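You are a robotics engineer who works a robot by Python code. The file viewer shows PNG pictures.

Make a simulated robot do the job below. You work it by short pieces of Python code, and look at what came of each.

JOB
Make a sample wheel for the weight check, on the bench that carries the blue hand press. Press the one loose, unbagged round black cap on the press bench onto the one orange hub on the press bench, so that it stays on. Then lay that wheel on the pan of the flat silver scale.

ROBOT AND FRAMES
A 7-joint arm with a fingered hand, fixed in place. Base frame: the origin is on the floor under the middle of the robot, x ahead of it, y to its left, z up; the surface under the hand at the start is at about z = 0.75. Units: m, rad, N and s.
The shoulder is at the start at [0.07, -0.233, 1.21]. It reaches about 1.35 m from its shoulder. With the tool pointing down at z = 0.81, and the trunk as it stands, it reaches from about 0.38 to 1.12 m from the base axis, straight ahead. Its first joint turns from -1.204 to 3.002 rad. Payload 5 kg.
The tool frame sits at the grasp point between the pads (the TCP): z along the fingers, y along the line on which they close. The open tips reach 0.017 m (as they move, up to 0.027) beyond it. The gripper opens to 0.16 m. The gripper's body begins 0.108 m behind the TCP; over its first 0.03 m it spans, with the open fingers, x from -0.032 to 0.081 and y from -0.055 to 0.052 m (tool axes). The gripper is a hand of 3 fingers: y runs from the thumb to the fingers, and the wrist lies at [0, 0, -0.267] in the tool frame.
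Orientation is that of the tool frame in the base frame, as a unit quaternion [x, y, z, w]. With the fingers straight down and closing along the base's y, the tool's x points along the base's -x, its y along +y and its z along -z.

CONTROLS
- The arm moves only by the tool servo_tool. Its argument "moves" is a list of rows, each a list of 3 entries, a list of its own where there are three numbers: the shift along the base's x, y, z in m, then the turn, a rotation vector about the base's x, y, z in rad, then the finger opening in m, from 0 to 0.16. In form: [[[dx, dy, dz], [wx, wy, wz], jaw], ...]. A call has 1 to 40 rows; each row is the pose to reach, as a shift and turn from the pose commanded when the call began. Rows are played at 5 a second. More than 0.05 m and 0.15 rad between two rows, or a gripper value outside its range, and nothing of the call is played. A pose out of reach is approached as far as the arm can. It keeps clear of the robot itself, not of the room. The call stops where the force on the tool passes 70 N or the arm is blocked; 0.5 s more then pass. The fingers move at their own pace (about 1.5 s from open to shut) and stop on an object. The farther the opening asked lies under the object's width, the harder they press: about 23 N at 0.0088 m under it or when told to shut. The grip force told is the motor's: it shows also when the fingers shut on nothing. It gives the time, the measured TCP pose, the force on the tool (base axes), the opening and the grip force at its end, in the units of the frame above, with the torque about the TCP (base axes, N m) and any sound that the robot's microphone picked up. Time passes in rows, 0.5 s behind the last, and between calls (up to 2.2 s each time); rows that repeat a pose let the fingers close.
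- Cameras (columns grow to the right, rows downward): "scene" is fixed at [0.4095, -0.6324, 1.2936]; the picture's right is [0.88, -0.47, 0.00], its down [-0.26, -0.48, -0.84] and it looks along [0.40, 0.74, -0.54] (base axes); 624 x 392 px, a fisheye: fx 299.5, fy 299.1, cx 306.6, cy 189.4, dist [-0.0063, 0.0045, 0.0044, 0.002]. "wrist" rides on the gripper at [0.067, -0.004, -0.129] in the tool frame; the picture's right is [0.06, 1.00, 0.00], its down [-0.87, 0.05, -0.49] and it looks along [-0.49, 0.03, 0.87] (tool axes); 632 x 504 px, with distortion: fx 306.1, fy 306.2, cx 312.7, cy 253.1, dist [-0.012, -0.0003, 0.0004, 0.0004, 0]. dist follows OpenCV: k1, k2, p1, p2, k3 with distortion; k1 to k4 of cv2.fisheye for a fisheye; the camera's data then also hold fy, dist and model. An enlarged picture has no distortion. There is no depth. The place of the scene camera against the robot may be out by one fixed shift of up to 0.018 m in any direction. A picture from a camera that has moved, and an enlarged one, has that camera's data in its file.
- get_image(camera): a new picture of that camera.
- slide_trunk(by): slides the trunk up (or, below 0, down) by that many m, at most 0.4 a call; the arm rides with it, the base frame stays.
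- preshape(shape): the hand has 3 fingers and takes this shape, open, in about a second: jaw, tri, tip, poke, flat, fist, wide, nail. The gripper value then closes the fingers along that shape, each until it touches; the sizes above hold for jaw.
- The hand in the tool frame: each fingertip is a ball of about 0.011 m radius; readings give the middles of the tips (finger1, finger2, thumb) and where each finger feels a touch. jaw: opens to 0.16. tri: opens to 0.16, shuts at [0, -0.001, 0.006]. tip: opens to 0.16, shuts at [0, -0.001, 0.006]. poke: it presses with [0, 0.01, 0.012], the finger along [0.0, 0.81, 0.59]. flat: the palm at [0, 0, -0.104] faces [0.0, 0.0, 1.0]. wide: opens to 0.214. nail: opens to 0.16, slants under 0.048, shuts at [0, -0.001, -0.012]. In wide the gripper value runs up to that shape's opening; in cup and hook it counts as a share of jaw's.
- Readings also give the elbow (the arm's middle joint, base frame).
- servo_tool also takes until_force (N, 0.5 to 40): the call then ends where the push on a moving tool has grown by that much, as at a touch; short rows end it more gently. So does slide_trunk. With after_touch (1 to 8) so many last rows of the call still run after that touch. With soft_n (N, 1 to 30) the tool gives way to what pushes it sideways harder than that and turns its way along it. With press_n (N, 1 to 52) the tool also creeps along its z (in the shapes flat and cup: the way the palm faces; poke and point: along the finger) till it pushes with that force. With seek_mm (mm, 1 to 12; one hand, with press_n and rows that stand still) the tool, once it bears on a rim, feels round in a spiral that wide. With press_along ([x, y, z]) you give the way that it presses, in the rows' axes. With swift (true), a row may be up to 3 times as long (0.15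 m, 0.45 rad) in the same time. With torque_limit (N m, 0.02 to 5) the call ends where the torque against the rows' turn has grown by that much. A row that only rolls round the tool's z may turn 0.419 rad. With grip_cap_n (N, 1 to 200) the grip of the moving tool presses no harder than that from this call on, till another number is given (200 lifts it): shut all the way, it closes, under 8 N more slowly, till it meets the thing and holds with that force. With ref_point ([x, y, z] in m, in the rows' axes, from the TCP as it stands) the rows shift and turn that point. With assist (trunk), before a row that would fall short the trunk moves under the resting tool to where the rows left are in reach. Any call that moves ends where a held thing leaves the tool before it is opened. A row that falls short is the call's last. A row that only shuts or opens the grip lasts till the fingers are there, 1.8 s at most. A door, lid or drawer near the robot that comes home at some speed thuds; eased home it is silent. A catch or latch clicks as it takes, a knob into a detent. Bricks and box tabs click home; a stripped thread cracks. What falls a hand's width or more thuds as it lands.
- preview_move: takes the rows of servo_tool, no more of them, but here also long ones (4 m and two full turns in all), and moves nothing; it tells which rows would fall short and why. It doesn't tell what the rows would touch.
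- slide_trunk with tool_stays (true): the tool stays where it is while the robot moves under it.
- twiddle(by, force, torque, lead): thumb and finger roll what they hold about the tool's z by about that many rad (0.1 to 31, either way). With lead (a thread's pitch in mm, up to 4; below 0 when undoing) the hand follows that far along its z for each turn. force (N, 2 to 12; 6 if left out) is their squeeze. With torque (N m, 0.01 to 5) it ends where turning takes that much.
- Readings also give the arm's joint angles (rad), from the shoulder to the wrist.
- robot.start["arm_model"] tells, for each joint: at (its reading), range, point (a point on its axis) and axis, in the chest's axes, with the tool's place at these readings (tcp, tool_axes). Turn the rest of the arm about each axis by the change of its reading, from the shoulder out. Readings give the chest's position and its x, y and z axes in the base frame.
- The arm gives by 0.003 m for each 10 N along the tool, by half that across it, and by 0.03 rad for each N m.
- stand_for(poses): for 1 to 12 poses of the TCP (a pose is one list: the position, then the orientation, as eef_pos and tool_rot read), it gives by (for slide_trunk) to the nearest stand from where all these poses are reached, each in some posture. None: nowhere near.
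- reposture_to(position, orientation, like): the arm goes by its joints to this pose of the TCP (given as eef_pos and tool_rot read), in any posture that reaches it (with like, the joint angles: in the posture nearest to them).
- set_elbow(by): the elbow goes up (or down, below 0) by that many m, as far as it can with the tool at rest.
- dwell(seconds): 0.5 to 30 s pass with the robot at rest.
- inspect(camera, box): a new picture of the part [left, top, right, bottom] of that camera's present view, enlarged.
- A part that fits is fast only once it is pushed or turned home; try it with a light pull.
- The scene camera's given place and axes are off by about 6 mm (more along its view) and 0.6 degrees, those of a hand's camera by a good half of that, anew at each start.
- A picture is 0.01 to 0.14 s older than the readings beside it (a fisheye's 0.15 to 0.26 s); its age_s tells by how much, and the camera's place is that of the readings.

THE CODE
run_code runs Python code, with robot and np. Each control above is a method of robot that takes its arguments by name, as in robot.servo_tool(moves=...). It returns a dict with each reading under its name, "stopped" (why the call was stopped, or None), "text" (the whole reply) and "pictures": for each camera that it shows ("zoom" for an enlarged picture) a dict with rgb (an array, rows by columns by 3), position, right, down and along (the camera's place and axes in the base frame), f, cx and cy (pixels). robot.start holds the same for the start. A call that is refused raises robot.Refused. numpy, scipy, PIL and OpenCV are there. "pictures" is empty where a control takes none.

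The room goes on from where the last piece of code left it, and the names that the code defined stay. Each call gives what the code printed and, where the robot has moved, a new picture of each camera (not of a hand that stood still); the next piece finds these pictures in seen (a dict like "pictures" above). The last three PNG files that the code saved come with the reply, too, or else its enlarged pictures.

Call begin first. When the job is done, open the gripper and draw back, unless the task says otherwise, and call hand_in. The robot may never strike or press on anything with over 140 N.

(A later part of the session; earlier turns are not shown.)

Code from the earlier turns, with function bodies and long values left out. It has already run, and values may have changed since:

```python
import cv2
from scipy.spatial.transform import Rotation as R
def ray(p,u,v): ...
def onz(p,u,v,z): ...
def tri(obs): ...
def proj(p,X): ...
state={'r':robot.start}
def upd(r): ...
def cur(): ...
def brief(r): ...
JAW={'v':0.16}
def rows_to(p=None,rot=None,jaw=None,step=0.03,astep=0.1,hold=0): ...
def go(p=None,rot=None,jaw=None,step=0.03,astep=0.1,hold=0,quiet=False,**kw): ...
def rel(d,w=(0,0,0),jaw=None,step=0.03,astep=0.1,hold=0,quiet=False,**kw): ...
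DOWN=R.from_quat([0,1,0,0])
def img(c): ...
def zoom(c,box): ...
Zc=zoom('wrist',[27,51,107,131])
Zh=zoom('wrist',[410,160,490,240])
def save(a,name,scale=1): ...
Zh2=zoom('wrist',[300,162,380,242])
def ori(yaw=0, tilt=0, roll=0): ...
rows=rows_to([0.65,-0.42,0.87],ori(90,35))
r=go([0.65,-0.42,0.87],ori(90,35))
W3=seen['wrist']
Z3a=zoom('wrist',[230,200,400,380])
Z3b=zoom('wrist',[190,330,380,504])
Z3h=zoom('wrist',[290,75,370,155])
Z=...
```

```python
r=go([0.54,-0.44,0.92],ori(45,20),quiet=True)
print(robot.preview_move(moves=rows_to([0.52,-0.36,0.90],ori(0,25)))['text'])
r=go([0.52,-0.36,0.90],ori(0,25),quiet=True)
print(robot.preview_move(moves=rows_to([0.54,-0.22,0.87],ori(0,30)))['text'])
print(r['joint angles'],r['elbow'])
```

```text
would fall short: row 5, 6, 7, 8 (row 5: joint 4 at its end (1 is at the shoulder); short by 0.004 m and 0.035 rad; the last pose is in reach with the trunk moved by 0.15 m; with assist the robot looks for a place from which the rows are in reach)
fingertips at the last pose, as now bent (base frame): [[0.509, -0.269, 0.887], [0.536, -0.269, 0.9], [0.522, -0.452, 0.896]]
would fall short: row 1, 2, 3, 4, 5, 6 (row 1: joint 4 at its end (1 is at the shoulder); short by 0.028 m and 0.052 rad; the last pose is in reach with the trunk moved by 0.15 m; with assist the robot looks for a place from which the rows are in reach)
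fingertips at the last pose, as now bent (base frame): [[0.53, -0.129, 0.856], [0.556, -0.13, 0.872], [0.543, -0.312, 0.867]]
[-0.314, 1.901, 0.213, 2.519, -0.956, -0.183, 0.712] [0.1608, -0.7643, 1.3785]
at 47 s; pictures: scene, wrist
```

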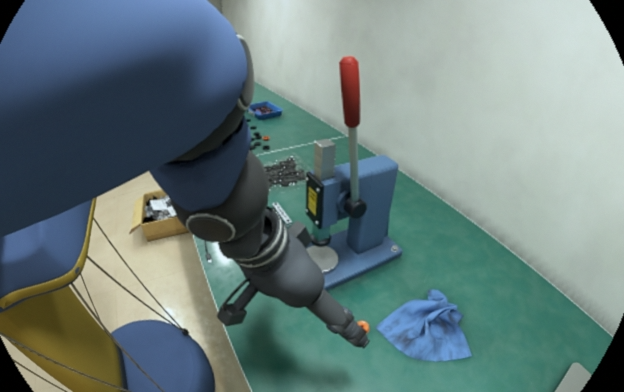

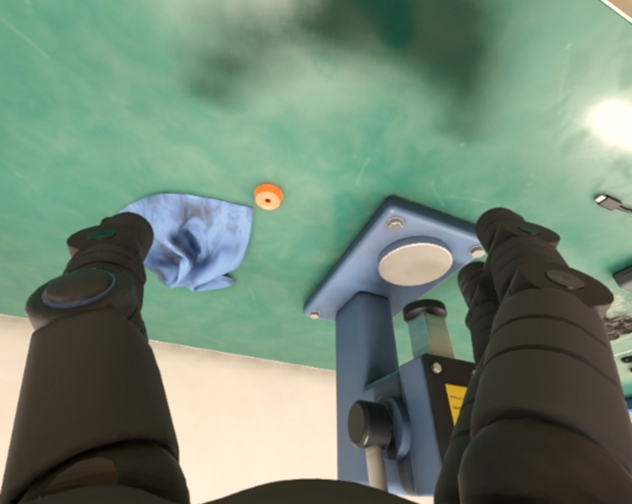

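```python
W4=seen['wrist']
Z4a=zoom('wrist',[340,190,510,370]);Z4b=zoom('wrist',[320,340,490,504])
r=upd(robot.slide_trunk(by=0.22,tool_stays=True));brief(r);print(r['joint angles'],r['elbow'])
pv=robot.preview_move(moves=rows_to([0.54,-0.22,0.87],ori(0,30)))['text'];print(pv)
if pv.startswith('every'):
    r=go([0.54,-0.22,0.87],ori(0,30));print(r['joint angles'],r['elbow'])
```

```text
t 50.8 pos [0.5291, -0.3935, 0.9067] q [-0.159, 0.967, 0.03, 0.195] F [-1.2, 0.4, -0.2] M [-0.04, 0.03, -0.01] gap 0.1595 gf 0.1 stop None
[-1.011, 1.953, 0.283, 2.353, -0.471, -0.543, 0.408] [0.2783, -0.7496, 1.5149]
would fall short: row 4, 5, 6 (row 4: joint 1, 2 at its end (1 is at the shoulder); short by 0.021 m and 0.035 rad; another posture of the arm reaches the last pose; with assist the robot looks for a place from which the rows are in reach)
fingertips at the last pose, as now bent (base frame): [[0.53, -0.128, 0.857], [0.556, -0.129, 0.873], [0.542, -0.311, 0.868]]
at 51 s; pictures: scene, wrist, 067_zoom.png, 068_zoom.png
```

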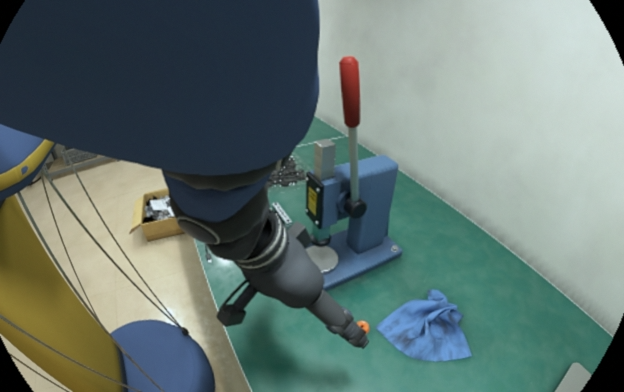

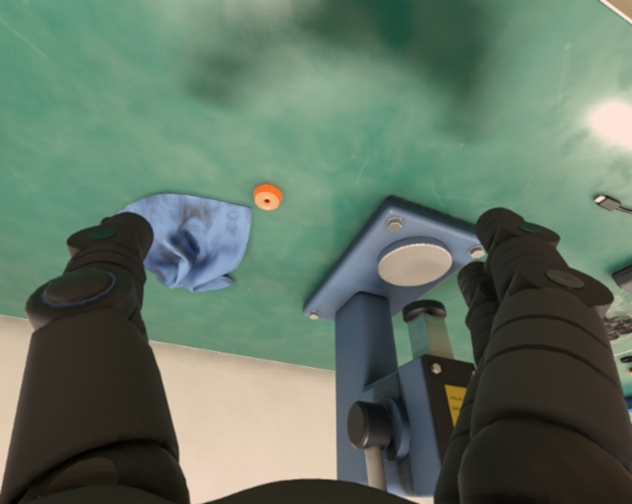

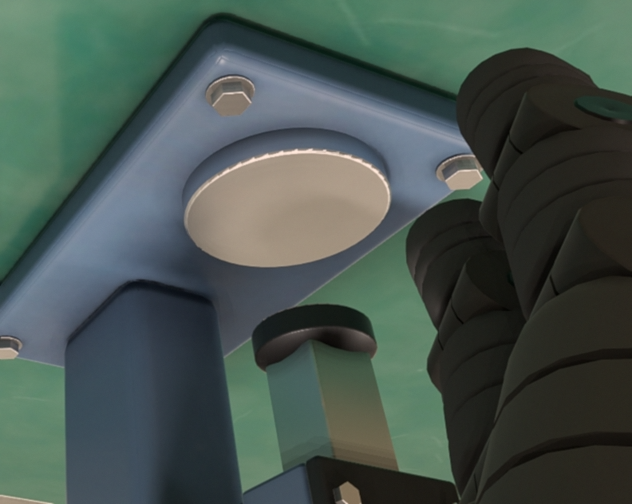

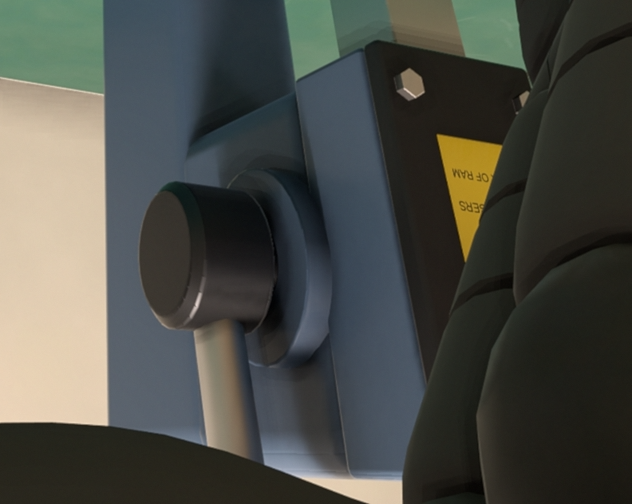

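```python
print('anvil',tri([(Z3a,294,170),(Z4a,287,208)]))
print('bolt FR',tri([(Z3a,419,107),(Z4a,232,100)]))
print('bolt FL',tri([(Z3a,381,217),(Z4a,462,179)]))
print('foot top ctr',tri([(Z3a,286,319),(Z4a,315,352)]))
print('foot bottom ctr',tri([(Z3a,287,302),(Z4a,312,331)]))
print('pivot end',tri([(Z3b,211,260),(Z4b,165,257)]))
print('plate low corner R',tri([(Z3b,431,93),(Z4b,378,42)]))
print('housing low corner rear',tri([(Z3b,307,88),(Z4b,297,80)]))
print('hub',tri([(Z3h,307,287),(Zh2,318,270),(Zh,331,255)]))
for uv in [(197,168),(393,173),(294,129),(294,212)]: print('anvil edge',onz(Z3a,*uv,0.785))
for uv in [(232,316),(342,322)]: print('foot edge',onz(Z3a,*uv,0.843))
print('base corner',onz(Z3a,464,70,0.772),onz(Z4a,220,55,0.772), onz(W3,116,209,0.772))
print('column',onz(Z3a,92,125,0.772),onz(Z4a,130,284,0.772),onz(Z4a,213,303,0.772))
AM=robot.start['arm_model']
def fk(q,chest,caxes=np.eye(3),pts=False):
    T=np.eye(4);P=[]
    for i in range(7):
        a=np.array(AM['axis'][i]);a=a/np.linalg.norm(a);p=np.array(AM['point'][i])
        P.append((T@np.r_[p,1])[:3])
        Rm=R.from_rotvec(a*(q[i]-AM['at'][i])).as_matrix()
        Ti=np.eye(4);Ti[:3,:3]=Rm;Ti[:3,3]=p-Rm@p
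        T=T@Ti
    C=np.array(caxes).T
    pos=np.array(chest)+C@(T@np.r_[AM['tcp'],1])[:3]
    Rt=C@T[:3,:3]@np.array(AM['tool_axes']).T
    if pts: return pos,R.from_matrix(Rt),[np.array(chest)+C@p for p in P]
    return pos,R.from_matrix(Rt)
r=state['r'];p,Rt=fk(r['joint angles'],r['chest position'],r['chest axes']);print(p,Rt.as_quat(),r['eef_pos'],r['tool_rot'],r['chest position'])
```

```text
anvil (array([ 0.6492, -0.2227,  0.7919]), [0.0012, 0.0012])
bolt FR (array([ 0.6059, -0.2777,  0.7888]), [0.001, 0.001])
bolt FL (array([ 0.6064, -0.172 ,  0.7909]), [0.0014, 0.0014])
foot top ctr (array([ 0.6495, -0.2237,  0.856 ]), [0.0019, 0.0019])
foot bottom ctr (array([ 0.6492, -0.2234,  0.8485]), [0.0011, 0.0011])
pivot end (array([ 0.6875, -0.2888,  0.9549]), [0.0017, 0.0017])
plate low corner R (array([ 0.6283, -0.2507,  0.9068]), [0.0012, 0.0012])
housing low corner rear (array([ 0.6682, -0.25  ,  0.9065]), [0.0007, 0.0007])
hub (array([ 0.6441, -0.4082,  0.774 ]), [0.002, 0.002, 0.0031])
anvil edge [ 0.6909 -0.2064  0.785 ]
anvil edge [ 0.6058 -0.2129  0.785 ]
anvil edge [ 0.6499 -0.249   0.785 ]
anvil edge [ 0.6468 -0.1609  0.785 ]
foot edge [ 0.6718 -0.1811  0.843 ]
foot edge [ 0.6238 -0.1807  0.843 ]
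base corner [ 0.5886 -0.2795  0.772 ] [ 0.6027 -0.282   0.772 ] [ 0.8455 -0.2811  0.772 ]
column [ 0.7367 -0.2163  0.772 ] [ 0.7612 -0.2334  0.772 ] [ 0.7604 -0.1837  0.772 ]
[ 0.5253 -0.3895  0.911 ] [-0.1593  0.9672  0.027   0.1962] [0.5291, -0.3935, 0.9067] [-0.159, 0.967, 0.03, 0.195] [0.0035, -0.008, 1.4284]
at 51 s; pictures: none, as the robot has not moved
```

```python
from scipy.optimize import least_squares
RG=np.array(AM['range'])
def ik_all(p,rot,chz,q0=None):
    # scan the redundancy through joint 3, give best margin
    chest=[0.0035,-0.006,chz];out=[]
    q=np.array(q0 if q0 is not None else [-0.6,2.2,0.3,2.1,-0.9,0.3,1.0])
    for q3 in np.linspace(-0.6,1.4,11):
        def f(x):
            qq=np.r_[x[:2],q3,x[2:]];pp,rr=fk(qq,chest)
            return np.r_[pp-p,0.3*(rr*rot.inv()).as_rotvec()]
        s=least_squares(f,np.r_[q[:2],q[3:]])
        qq=np.r_[s.x[:2],q3,s.x[2:]]
        if s.cost<1e-8: out.append((np.min(np.minimum(qq-RG[:,0],RG[:,1]-qq)),qq))
    return max(out,key=lambda t:t[0]) if out else (None,None)
A=np.array([0.652,-0.222,0.785])
poses={'anvil15':(A+[-0.028,0,0],ori(0,15)),'anvil30':(A+[0,0,0],ori(0,30)),'pre30':(A+[-0.08,0,0.03],ori(0,30)),'cap':(np.array([0.556,-0.846,0.75]),ori(0,0)),'hub':(np.array([0.65,-0.405,0.75]),ori(0,0))}
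for n,(p,ro) in poses.items():
    for chz in (1.1,1.2,1.3,1.4):
        m,q=ik_all(p,ro,chz);print(n,chz,None if m is None else round(m,2),q)
```

```text
anvil15 1.1 0.13 [-0.9256  2.4358  0.8     2.3356 -0.9941 -0.1183  1.4807]
anvil15 1.2 0.02 [-1.1355  2.4395  0.8     2.2875 -0.9604 -0.2998  1.437 ]
anvil15 1.3 -0.06 [-1.214   2.5685  0.6     2.2065 -0.7188 -0.4147  1.4001]
anvil15 1.4 -0.18 [-1.3076  2.7471  0.4     2.094  -0.45   -0.4731  1.3966]
anvil30 1.1 0.11 [-0.9727  2.4226  0.8     2.4062 -0.993  -0.4652  1.5245]
anvil30 1.2 0.02 [-1.0694  2.5427  0.6     2.3469 -0.757  -0.635   1.4759]
anvil30 1.3 -0.13 [-1.2788  2.5417  0.6     2.2478 -0.6603 -0.7669  1.3619]
anvil30 1.4 0.17 [ 0.2879  0.6922 -0.6     2.08   -1.2927 -1.1591  0.5141]
pre30 1.1 -0.07 [-0.7487  2.5601  0.6     2.5871 -0.8578 -0.4796  1.6975]
pre30 1.2 -0.02 [-1.0167  2.5597  0.6     2.5292 -0.8625 -0.7083  1.6619]
pre30 1.3 -0.11 [-1.2569  2.5413  0.6     2.4259 -0.7921 -0.8788  1.5383]
pre30 1.4 -0.17 [ 0.2585  0.7058 -0.6     2.258  -1.6366 -1.1874  0.9025]
cap 1.1 0.36 [-0.4488  2.2098 -0.4     1.6313 -0.6108  0.5233  0.3521]
cap 1.2 0.54 [-0.5905  2.0264 -0.2     1.5717 -0.7312  0.3787  0.2663]
cap 1.3 0.27 [-0.8834  1.9655  0.      1.4935 -0.6638  0.313   0.262 ]
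cap 1.4 0.21 [ 0.3412  1.2805 -0.6     1.259  -1.2591 -0.1824 -0.2073]
hub 1.1 0.27 [-0.8806  2.2412  0.6     2.0506 -1.0378  0.1934  0.9974]
hub 1.2 0.19 [-0.9645  2.3725  0.4     2.0148 -0.7582  0.1161  1.0347]
hub 1.3 0.0 [-1.0889  2.5633  0.2     1.9433 -0.4365  0.0686  1.1048]
hub 1.4 -0.13 [-1.277   2.6113  0.2     1.8289 -0.3375  0.0144  1.1093]
at 51 s; pictures: none, as the robot has not moved
```

```python
r=go([0.58,-0.48,0.92],ori(10,5),quiet=True)
r=upd(robot.slide_trunk(by=-0.27,tool_stays=True));brief(r);print(r['joint angles'],r['elbow'],r['chest position'])
for n,(p,ro) in {'a':(A+[-0.028,0,0],(0,15)),'b':(A,(0,30)),'c':(A+[-0.06,0,0.02],(0,30))}.items():
  for yaw in (0,15,30):
    for chz in (1.05,1.15):
        Rz=R.from_euler('z',yaw,degrees=True)
        m,q=ik_all(A+Rz.apply(p-A),ori(yaw,ro[1]),chz);print(n,yaw,chz,None if m is None else round(m,2),q)
```

```text
t 56.6 pos [0.58, -0.4796, 0.923] q [-0.088, 0.995, 0.002, 0.044] F [-0.7, -0.2, 0.3] M [0.02, 0.01, -0.01] gap 0.1595 gf 0.0 stop None
[-0.365, 2.119, 0.291, 2.211, -1.091, 0.26, 0.735] [0.2115, -0.705, 1.4319] [0.0022, -0.0067, 1.1609]
a 0 1.05 0.17 [-0.9612  2.3546  1.      2.3394 -1.1696 -0.0354  1.4753]
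a 0 1.15 0.12 [-1.0311  2.437   0.8     2.3169 -0.9804 -0.2129  1.4636]
a 15 1.05 0.18 [-0.9635  2.2827  1.      2.3328 -1.1289 -0.0184  1.1477]
a 15 1.15 0.12 [-1.0325  2.3576  0.8     2.3107 -0.9358 -0.1926  1.1205]
a 30 1.05 0.2 [-0.8282  2.2942  0.8     2.3128 -0.9491  0.043   0.8328]
a 30 1.15 0.17 [-0.9088  2.3969  0.6     2.2921 -0.7277 -0.1207  0.8052]
b 0 1.05 0.09 [-1.0013  2.3404  1.      2.419  -1.167  -0.3681  1.5331]
b 0 1.15 0.07 [-1.0855  2.422   0.8     2.3801 -0.9725 -0.5633  1.4944]
b 15 1.05 0.1 [-1.0059  2.2133  1.      2.4096 -1.037  -0.3294  1.1264]
b 15 1.15 0.14 [-0.962   2.3865  0.6     2.3743 -0.6553 -0.5027  1.06  ]
b 30 1.05 0.14 [-1.0139  2.1137  1.      2.3759 -0.9309 -0.2245  0.7442]
b 30 1.15 0.17 [-0.9633  2.2676  0.6     2.3428 -0.5614 -0.3768  0.6604]
c 0 1.05 -0.04 [-0.6502  2.5483  0.6     2.5528 -0.8396 -0.3585  1.6558]
c 0 1.15 -0.0 [-0.9102  2.5523  0.6     2.5178 -0.8464 -0.5945  1.6383]
c 15 1.05 -0.02 [-0.5414  2.4557  0.4     2.5341 -0.5901 -0.3201  1.1783]
c 15 1.15 0.01 [-0.7996  2.4447  0.4     2.5006 -0.5281 -0.5415  1.0912]
c 30 1.05 0.03 [-1.0923  1.9626  1.2     2.4795 -1.0922 -0.1891  0.7485]
c 30 1.15 0.07 [-1.0336  2.0379  0.8     2.4475 -0.7899 -0.3866  0.6229]
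at 57 s; pictures: scene, wrist
```

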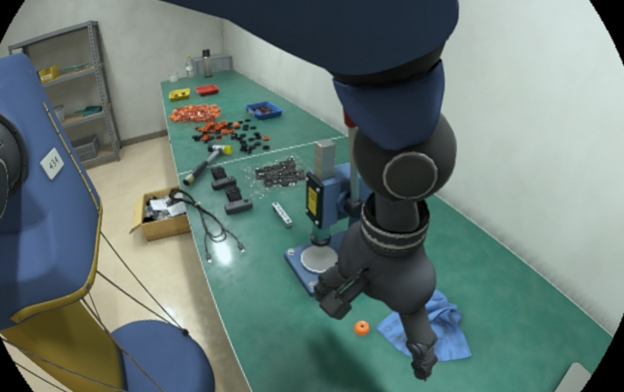

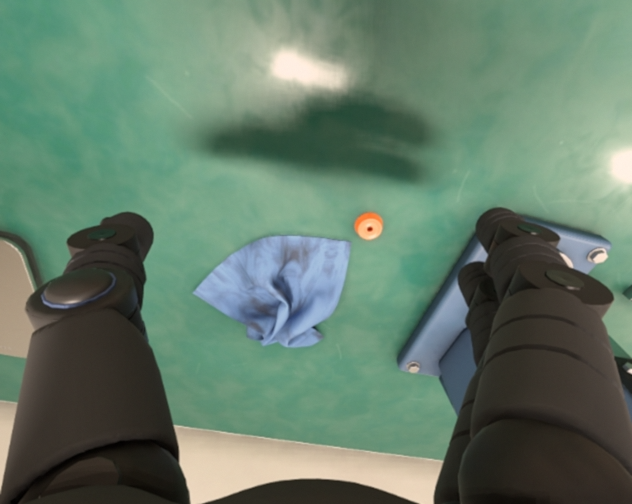

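```python
print(robot.preview_move(moves=rows_to([0.556,-0.846,0.90],ori(0,0)))['text'])
r=go([0.556,-0.846,0.90],ori(0,0));print(r['joint angles'],r['elbow'])
W5=img('wrist')
uv=proj(W5,[0.556,-0.846,0.755])[0];print(uv)
Z=zoom('wrist',[uv[0]-40,uv[1]-40,uv[0]+40,uv[1]+40])
```

```text
every row is in reach
fingertips at the last pose, as now bent (base frame): [[0.541, -0.755, 0.891], [0.571, -0.756, 0.892], [0.556, -0.938, 0.893]]
t 59.7 pos [0.5573, -0.8454, 0.8966] q [0.0, 1.0, 0.004, 0.0] F [-0.9, -0.2, -0.2] M [0.0, -0.02, 0.02] gap 0.1595 gf 0.1 stop None
    joints allow a turn about the tool's z of [2.967, -3.665]
[-0.168, 2.011, -0.178, 1.595, -1.194, 0.424, 0.105] [0.1422, -0.7434, 1.3792]
[311.4066 167.2569]
at 60 s; pictures: scene, wrist, 078_zoom.png
```

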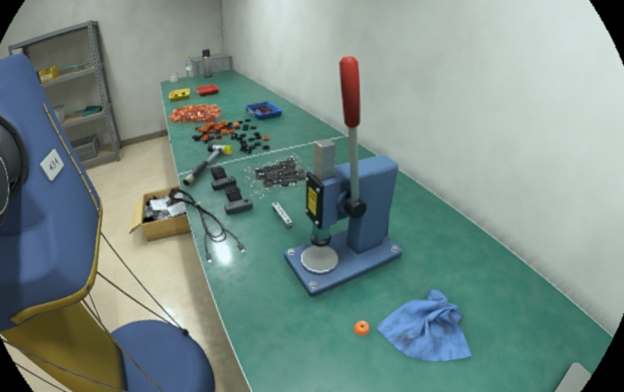

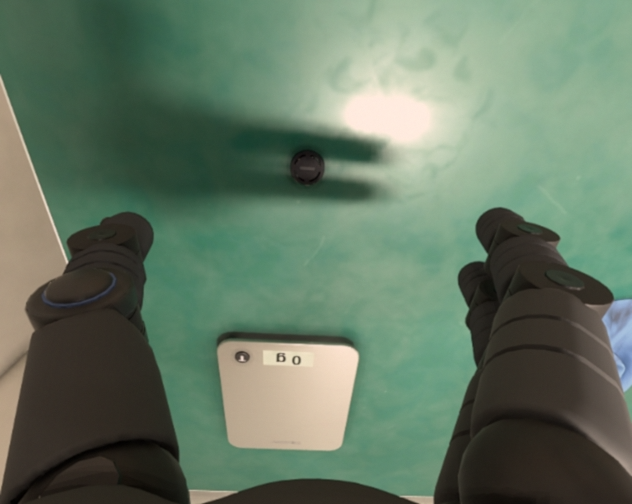

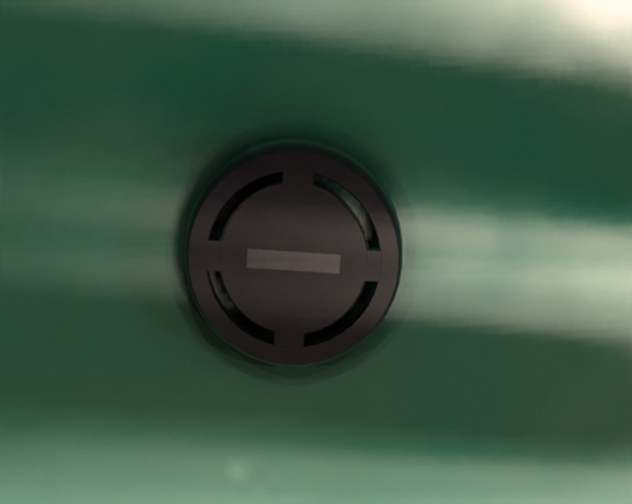

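```python
C0=np.array([0.556,-0.849,0.757])
cal=[]
def calview(p,ro,X,half=30):
    pv=robot.preview_move(moves=rows_to(p,ro,step=0.04,astep=0.14))['text']
    if not pv.startswith('every'): print('skip',p,pv[:150]); return
    r=go(p,ro,quiet=True,step=0.04,astep=0.14)
    r=upd(robot.dwell(seconds=0.6))
    W=img('wrist');uv=proj(W,X)[0]
    Z=zoom('wrist',[uv[0]-half,uv[1]-half,uv[0]+half,uv[1]+half])
    cal.append(dict(Z=Z,W=W,pos=np.array(r['eef_pos']),q=np.array(r['tool_rot']),X=X))
for d,yaw,tilt in [((0,0,0.14),0,0),((0,0,0.05),0,0),((-0.04,0,0.05),0,0),((0.03,0.03,0.07),0,0),((0,0,0.07),0,25),((0,0,0.06),60,0),((0,0,0.10),90,20),((0,0,0.06),120,0),((0.02,-0.03,0.12),30,-15),((0,0,0.06),-50,0),((0,0,0.12),-60,15),((0,0,0.10),0,0)]:
    calview(C0+d,ori(yaw,tilt),C0)
print(len(cal))
def montage(ims,n=4,s=0.5):
    ims=[cv2.resize(np.asarray(i),None,fx=s,fy=s,interpolation=cv2.INTER_AREA) for i in ims]
    h,w=ims[0].shape[:2];M=np.zeros((h*((len(ims)+n-1)//n),w*n,3),np.uint8)
    for k,i in enumerate(ims): M[k//n*h:(k//n+1)*h,k%n*w:(k%n+1)*w]=i
    return M
save(montage([c['Z']['rgb'] for c in cal]),'m.png')
```

```text
12
at 88 s; pictures: scene, wrist, m.png
```

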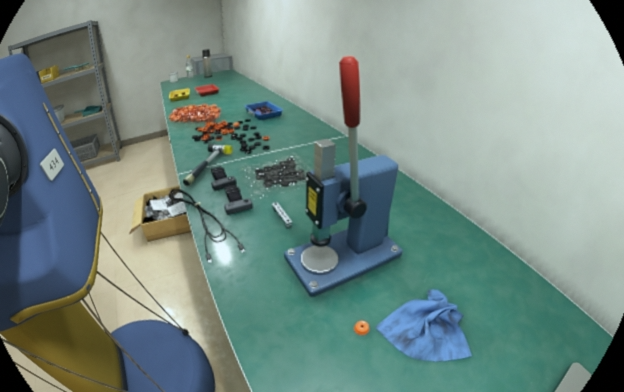

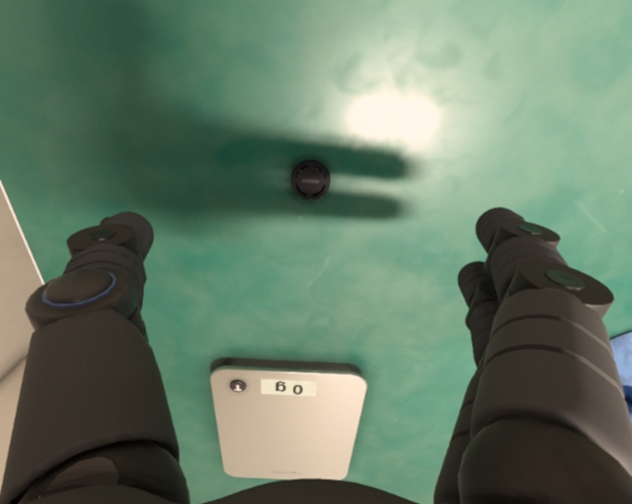

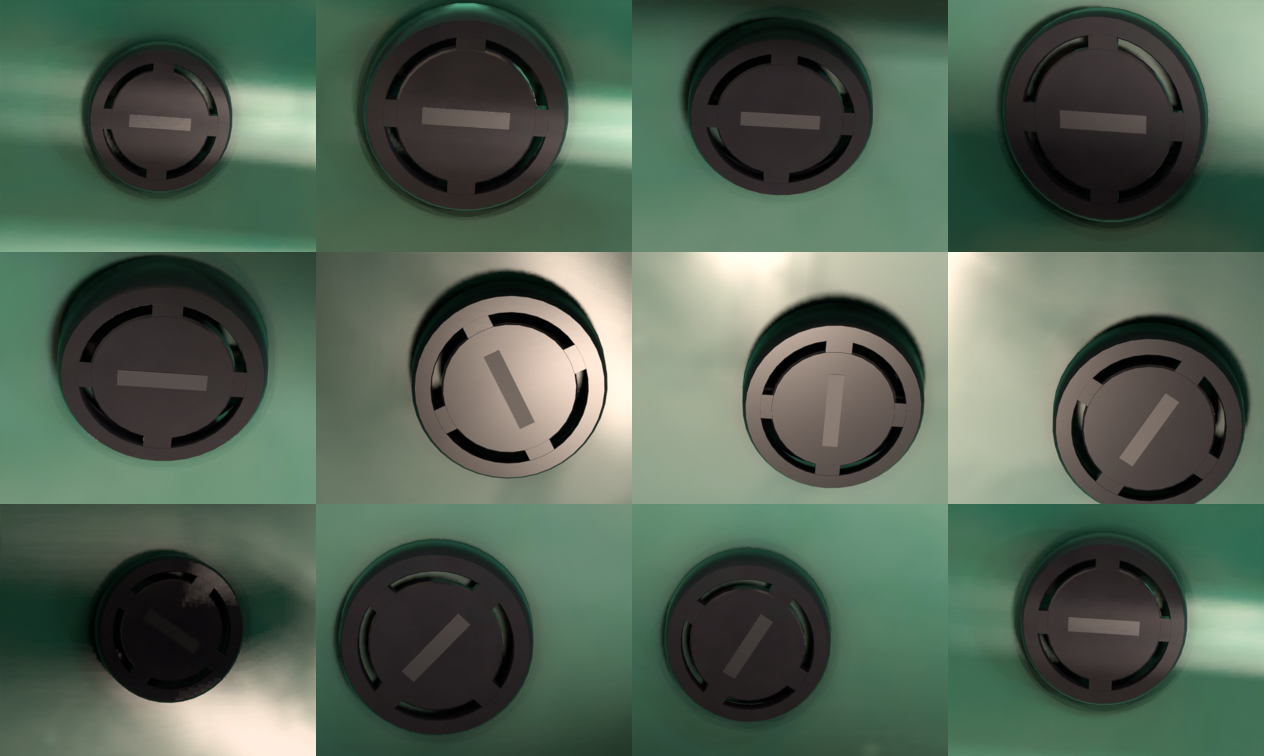

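```python
mc=[(160,123),(466,118.5),(780,121),(1103,122.5),(162.5,380.5),(509,390),(833,410.5),(1149,429.5),(171,632),(436,648),(748,646.5),(1103.5,626.5)]
obs=[]
for k,(u,v) in enumerate(mc):
    obs.append(('cap',cal[k]['Z'],(u-k%4*316)*2,(v-k//4*252)*2))
obs+=[('cap',Zc,302,255)]
obs+=[('hub',Z3h,307,287),('hub',Zh2,318,270),('hub',Zh,331,255)]
obs+=[('bFR',Z3a,419,107),('bFR',Z4a,232,101)]
obs+=[('bFL',Z3a,381,217),('bFL',Z4a,462,179)]
obs+=[('pl',Z3b,431,93),('pl',Z4b,378,42)]
obs+=[('ho',Z3b,307,88),('ho',Z4b,297,80)]
def corr(p,c):
    Rc=np.stack([p['right'],p['down'],p['along']],1)
    U,_,Vt=np.linalg.svd(Rc);Rc=U@Vt
    R2=Rc@R.from_rotvec(c[:3]).as_matrix()
    q=dict(p);q['position']=np.array(p['position'])+Rc@c[3:6];q['right'],q['down'],q['along']=R2.T
    return q
names=sorted(set(o[0] for o in obs))
def res(x):
    out=[]
    for n,p,u,v in obs:
        X=x[6+3*names.index(n):9+3*names.index(n)]
        pc=corr(p,x[:6]);o,d=ray(pc,u,v);e=(X-o)-d*((X-o)@d)
        out+= [e@pc['right']/0.0006,e@pc['down']/0.0006]
    return np.r_[out,x[:3]/0.006,x[3:6]/0.003]
x0=np.r_[np.zeros(6),np.concatenate([tri([(p,u,v) for n,p,u,v in obs if n==m])[0] for m in names])]
print((res(x0)[:-6]*0.6).reshape(-1,2).round(1).tolist())
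s=least_squares(res,x0);CC=s.x[:6]
print(CC,dict(zip(names,s.x[6:].reshape(-1,3))));print((s.fun[:-6]*0.6).reshape(-1,2).round(1).tolist())
cov=np.linalg.inv(s.jac.T@s.jac);print(np.sqrt(np.diag(cov)))
# camera in tool frame as reported
for c in cal:
    Rt=R.from_quat(c['q']);print(Rt.inv().apply(c['Z']['position']-c['pos']),Rt.inv().apply(c['Z']['along']))
```

```text
[[0.0, -1.5], [1.2, -0.2], [1.4, 1.4], [-0.5, -2.1], [-0.6, 1.2], [-1.4, -0.7], [-2.7, -1.0], [-2.9, -3.0], [1.1, -2.9], [2.5, -2.2], [3.8, -1.6], [0.4, -1.3], [-4.8, -2.4], [-2.0, -0.2], [-2.0, 0.2], [2.1, -1.9], [-0.6, 1.1], [-0.3, -1.2], [-0.6, 1.3], [-0.2, -1.4], [-0.4, 1.1], [0.0, -1.2], [-0.2, 0.6], [0.0, -0.7]]
[ 0.0056 -0.0046 -0.0034  0.001  -0.0052 -0.0018] {'bFL': array([ 0.6064, -0.1681,  0.7808]), 'bFR': array([ 0.6057, -0.2764,  0.7796]), 'cap': array([ 0.549 , -0.8503,  0.7551]), 'ho': array([ 0.6687, -0.2482,  0.9   ]), 'hub': array([ 0.6421, -0.4057,  0.7602]), 'pl': array([ 0.6281, -0.2489,  0.9002])}
[[-0.5, 0.3], [0.2, 0.1], [0.4, 0.1], [-0.0, -0.2], [-1.4, -0.4], [0.3, 0.3], [0.3, -0.1], [-0.1, 0.4], [0.3, -0.2], [-0.0, -0.2], [1.5, 0.6], [-0.2, -0.1], [0.3, -0.4], [0.2, -0.3], [-0.1, 0.7], [0.4, -0.5], [-0.3, 0.6], [-0.2, -0.6], [-0.4, 0.7], [-0.2, -0.8], [-0.3, 0.8], [-0.1, -0.8], [-0.1, 0.2], [-0.0, -0.2]]
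[0.0031 0.0022 0.0018 0.0005 0.001  0.0009 0.0007 0.0013 0.0011 0.0006
 0.0009 0.001  0.0003 0.0002 0.0012 0.0007 0.001  0.0009 0.0005 0.0007
 0.0014 0.0007 0.001  0.0009]
[ 0.0671 -0.004  -0.1286] [-0.4897  0.0302  0.8714]
[ 0.0678 -0.0049 -0.1295] [-0.4913  0.0311  0.8704]
[ 0.0685 -0.0055 -0.1301] [-0.49    0.0312  0.8712]
[ 0.067  -0.005  -0.1285] [-0.4894  0.0303  0.8716]
[ 0.0666 -0.0038 -0.1293] [-0.4902  0.0316  0.871 ]
[ 0.067  -0.0038 -0.1292] [-0.4908  0.0294  0.8707]
[ 0.0665 -0.0034 -0.1301] [-0.4909  0.0306  0.8707]
[ 0.0664 -0.0043 -0.1312] [-0.488   0.0306  0.8723]
[ 0.0678 -0.0044 -0.1298] [-0.491   0.0315  0.8705]
[ 0.0666 -0.0053 -0.1297] [-0.4895  0.0314  0.8715]
[ 0.0683 -0.0059 -0.1294] [-0.4913  0.0301  0.8704]
[ 0.0671 -0.0037 -0.13  ] [-0.4904  0.0301  0.871 ]
at 88 s; pictures: none, as the robot has not moved
```

```python
def cz(p): return corr(p,CC)
def circ(c,r,n=72):
    t=np.linspace(0,2*np.pi,n);return np.array(c)+np.stack([r*np.cos(t),r*np.sin(t),0*t],1)
def over(p,curves,gamma=1.0,scale=1,corrected=True):
    im=(255*(p['rgb']/255.)**gamma).astype(np.uint8).copy()
    if scale!=1: im=cv2.resize(im,None,fx=scale,fy=scale,interpolation=cv2.INTER_CUBIC)
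    pc=cz(p) if corrected else p
    cols=[(255,255,0),(0,255,255),(255,0,255),(255,255,255),(0,0,255),(0,255,0)]
    for k,c in enumerate(curves):
        for u,v in proj(pc,c):
            if abs(u)<5000 and abs(v)<5000: cv2.circle(im,(int(round((u+.5)*scale-.5)),int(round((v+.5)*scale-.5))),1,cols[k%6],-1)
    return im
CAP=np.array([0.549,-0.8503,0.7551]);HUB=np.array([0.6421,-0.4057,0.7602])
ims=[over(cal[k]['Z'],[circ(CAP,0.0155),circ(CAP-[0,0,0.006],0.016)],0.6) for k in (4,6)]+[over(Zc,[circ(CAP,0.0155),circ(CAP-[0,0,0.006],0.016)],0.6),over(Z3h,[circ(HUB,0.012),circ(HUB-[0,0,0.011],0.015)])]
save(montage(ims,2,1),'m.png')
```

```text
at 88 s; pictures: m.png
```

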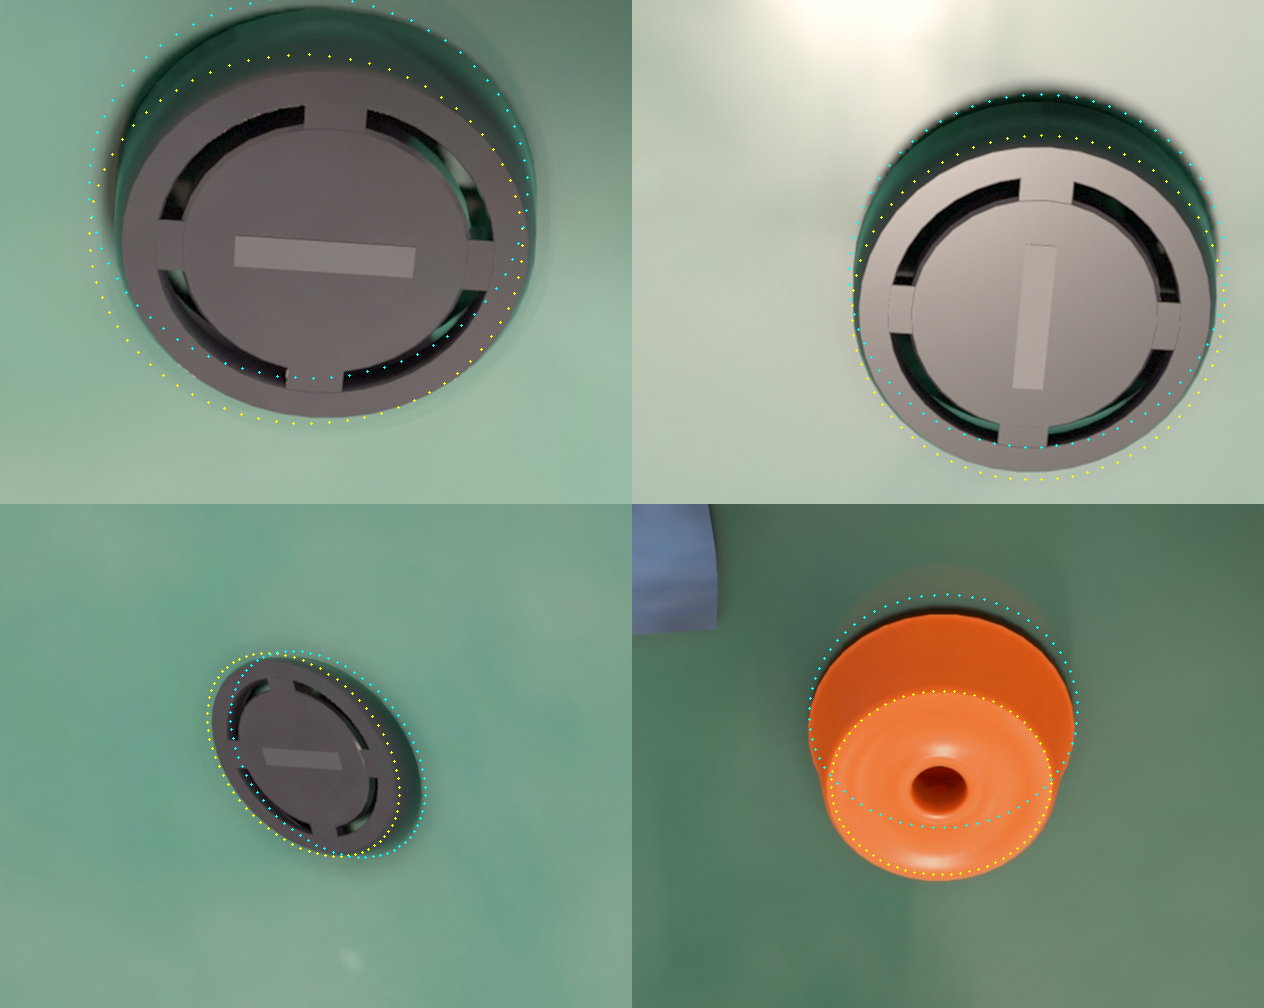

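```python
r=upd(robot.preshape(shape='nail'))
r=go([0.549,-0.8515,0.80],ori(0,0),jaw=0.041,hold=6,quiet=True)
r=go([0.549,-0.8515,0.765],ori(0,0),step=0.01,hold=2)
print(r['fingertips'])
def look(X,half=60):
    W=img('wrist');uv=proj(cz(W),X)[0]
    return zoom('wrist',[uv[0]-half,uv[1]-half,uv[0]+half,uv[1]+half])
def tips(r=None):
    r=r or state['r'];return np.array(r['eef_pos'])+R.from_quat(r['tool_rot']).apply(np.array(r['fingertips']))
Z=look(CAP,80)
print(tips())
save(over(Z,[circ(CAP,0.0148),tips()],0.6),'a.png')
```

```text
t 93.2 pos [0.5492, -0.8521, 0.7653] q [0.001, 1.0, 0.0, 0.0] F [-0.2, -0.5, 1.1] M [0.01, 0.02, 0.04] gap 0.0404 gf 0.1 stop None
    mean force [-0.33, 0.0, -0.1]
    joints allow a turn about the tool's z of [2.967, -3.84]
[[0.0153, 0.031, -0.011], [-0.0151, 0.0304, -0.0118], [0.0, -0.0324, -0.0137]]
[[ 0.534  -0.8211  0.7763]
 [ 0.5644 -0.8217  0.7771]
 [ 0.5491 -0.8845  0.779 ]]
at 93 s; pictures: scene, wrist, a.png
```

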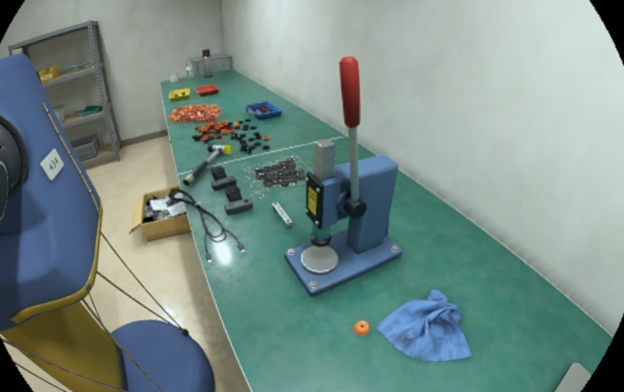

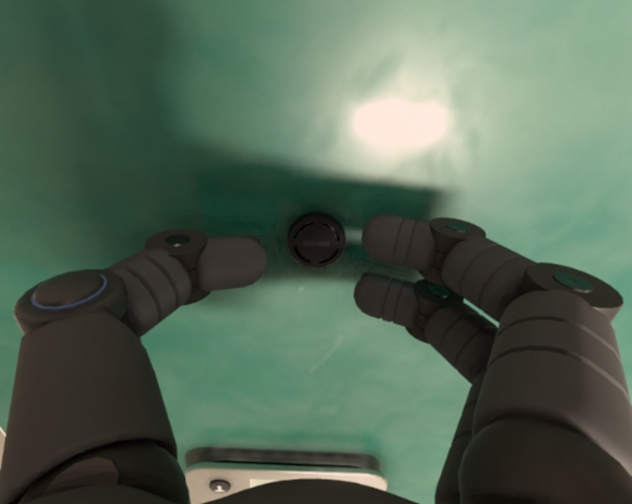

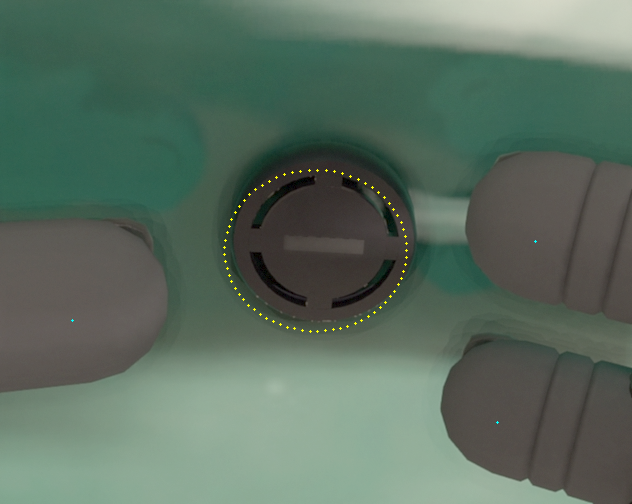

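```python
r=rel([0,0.0005,-0.010],step=0.005,quiet=True)
r=rel([0,0,-0.012],step=0.002,until_force=2.0)
print(r['fingertips'],tips())
Z=look(CAP,80)
save(over(Z,[circ(CAP,0.0148),tips()],0.6),'a.png')
```

```text
t 95.5 pos [0.55, -0.8518, 0.7491] q [0.001, 1.0, 0.0, 0.0] F [-0.4, 0.4, 0.8] M [0.01, 0.02, -0.02] gap 0.0404 gf 0.1 stop stopped in row 5: the force on the tool changed by as much as was asked; the commanded pose now lies on the row's line, as far along as the tool got
    touch [[0.0147, 0.0253, -0.0012], None, None]
    joints allow a turn about the tool's z of [2.967, -3.84]
    stopped in row 5 the force on the tool changed by as much as was asked; the commanded pose now lies on the row's line, as far along as the tool got
[[0.015, 0.0316, -0.0121], [-0.0151, 0.0304, -0.0118], [0.0, -0.0324, -0.0137]] [[ 0.5351 -0.8202  0.7612]
 [ 0.5652 -0.8214  0.7609]
 [ 0.5499 -0.8842  0.7628]]
at 96 s; pictures: scene, wrist, a.png
```

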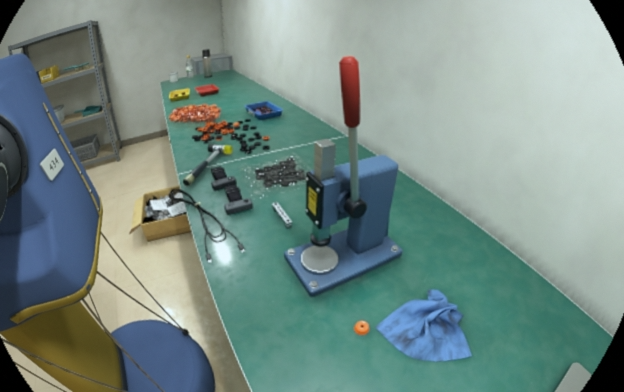

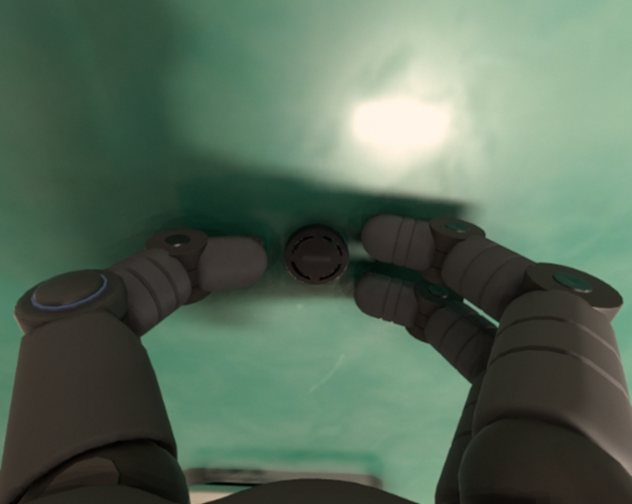

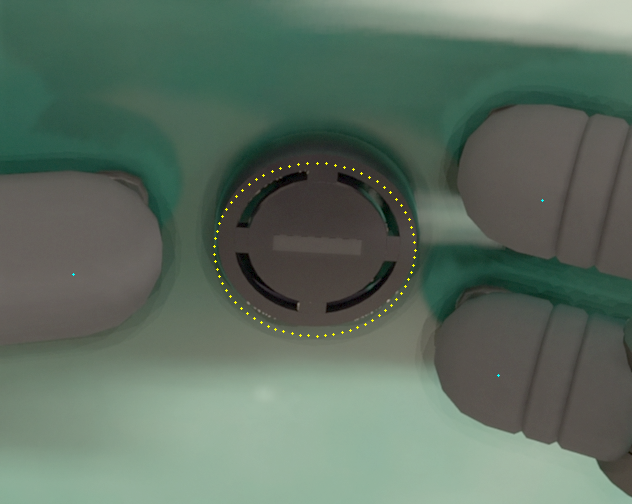

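```python
z3=[0,0,0]
r=upd(robot.servo_tool(moves=[[z3,z3,0.041]]*3,press_n=3));brief(r)
r=upd(robot.servo_tool(moves=[[z3,z3,0.0]]*6,press_n=3,grip_cap_n=5));brief(r);JAW['v']=0.0
print(r['fingertips'])
Z=look(CAP,80);save(over(Z,[circ(CAP,0.0148),tips()],0.6),'a.png')
r=rel([0,0,0.024],step=0.008,hold=2);print(r['fingertips'])
Z=look(CAP+[0,0,0.024],80);save(over(Z,[tips()],0.6),'b.png')
```

```text
t 96.6 pos [0.5497, -0.8526, 0.7493] q [0.0, 1.0, 0.0, 0.001] F [-1.6, 1.1, 3.8] M [0.08, -0.01, 0.02] gap 0.0414 gf 0.1 stop None
    mean force [-0.19, 0.01, 2.71]
    touch [[0.0147, 0.0258, -0.0008], [-0.016, 0.025, -0.0019], [0.0001, -0.0319, -0.0008]]
    joints allow a turn about the tool's z of [2.967, -3.84]
t 98.3 pos [0.5495, -0.8526, 0.7489] q [0.0, 1.0, 0.0, 0.0] F [-0.9, 1.3, 4.0] M [0.04, 0.03, -0.02] gap 0.0203 gf 5.2 stop None
    mean force [0.08, 0.6, 2.8]
    touch [[0.0116, 0.0141, -0.0022], [-0.0109, 0.0131, -0.0015], [0.0014, -0.0146, -0.008]]
    joints allow a turn about the tool's z of [2.967, -3.84]
[[0.0151, 0.0185, -0.0119], [-0.0148, 0.019, -0.0124], [0.0, -0.0244, -0.0139]]
t 99.4 pos [0.5498, -0.852, 0.7705] q [0.001, 1.0, 0.0, 0.0] F [-0.1, 0.1, -0.1] M [-0.02, 0.01, 0.01] gap 0.0193 gf 4.6 stop None
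    mean force [0.14, 0.1, -0.03]
    touch [[0.0091, 0.0128, -0.0019], [-0.0093, 0.0109, -0.0014], [0.0016, -0.0159, -0.0029]]
    joints allow a turn about the tool's z of [2.967, -3.665]
[[0.0151, 0.0185, -0.0119], [-0.0144, 0.0182, -0.0117], [-0.0007, -0.0237, -0.0133]]
at 99 s; pictures: scene, wrist, a.png, b.png
```

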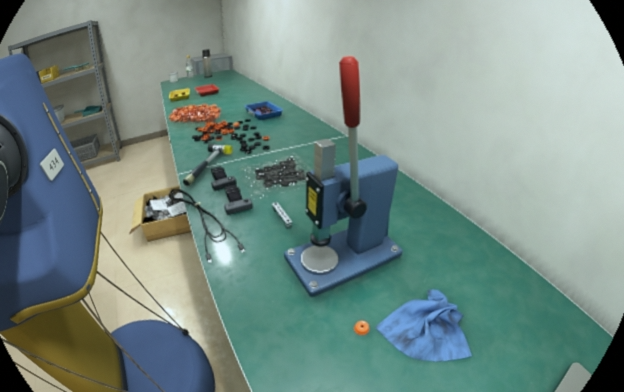

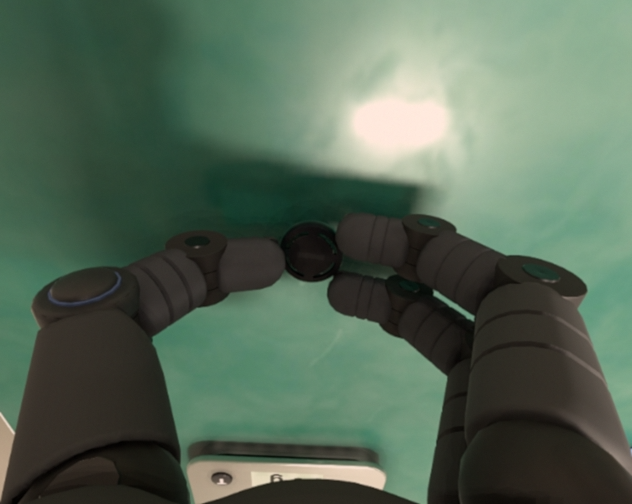

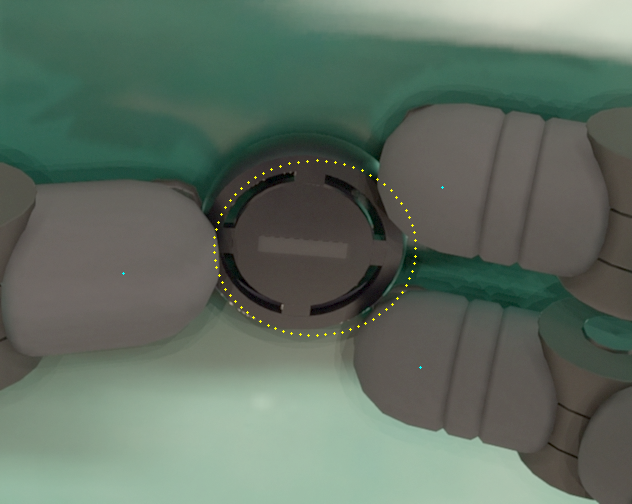

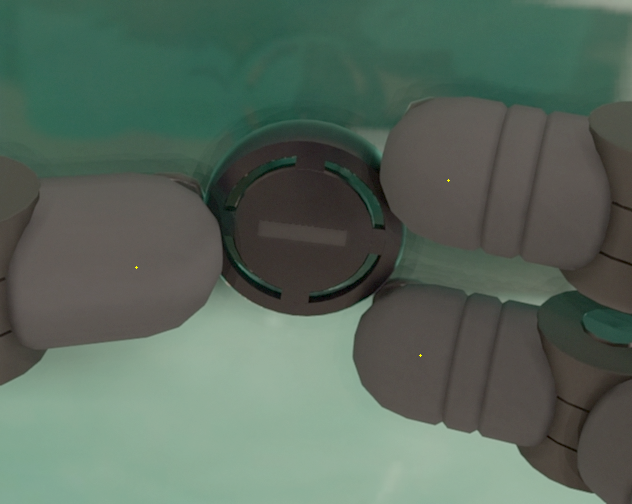

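```python
r=rel([0,0,0.05],step=0.01,quiet=True)
print(robot.preview_move(moves=rows_to([0.615,-0.42,0.83],ori(0,0)))['text'])
r=go([0.615,-0.42,0.83],ori(0,0),step=0.02,hold=2);print(r['fingertips'])
p,Rt=cur()
Zk=look(p+Rt.apply([0,0,-0.005]),27)
save((255*(Zk['rgb']/255.)**0.55),'a.png',2)
Zs=zoom('scene',[290,260,390,360]);save(Zs['rgb'],'b.png')
```

```text
every row is in reach
fingertips at the last pose, as now bent (base frame): [[0.6, -0.4, 0.842], [0.63, -0.401, 0.842], [0.616, -0.443, 0.843]]
t 105.8 pos [0.6145, -0.4188, 0.8294] q [-0.003, 1.0, 0.002, 0.001] F [0.0, -0.7, 0.6] M [-0.01, -0.01, -0.01] gap 0.0194 gf 4.9 stop None
    mean force [0.04, 0.72, 0.37]
    touch [[0.0094, 0.0113, -0.002], [-0.0087, 0.0114, -0.0021], [0.0013, -0.0165, -0.0037]]
    joints allow a turn about the tool's z of [1.92, -4.014]
[[0.0151, 0.0185, -0.0119], [-0.0144, 0.0182, -0.0117], [-0.0007, -0.0237, -0.0133]]
at 106 s; pictures: scene, wrist, a.png, b.png
```

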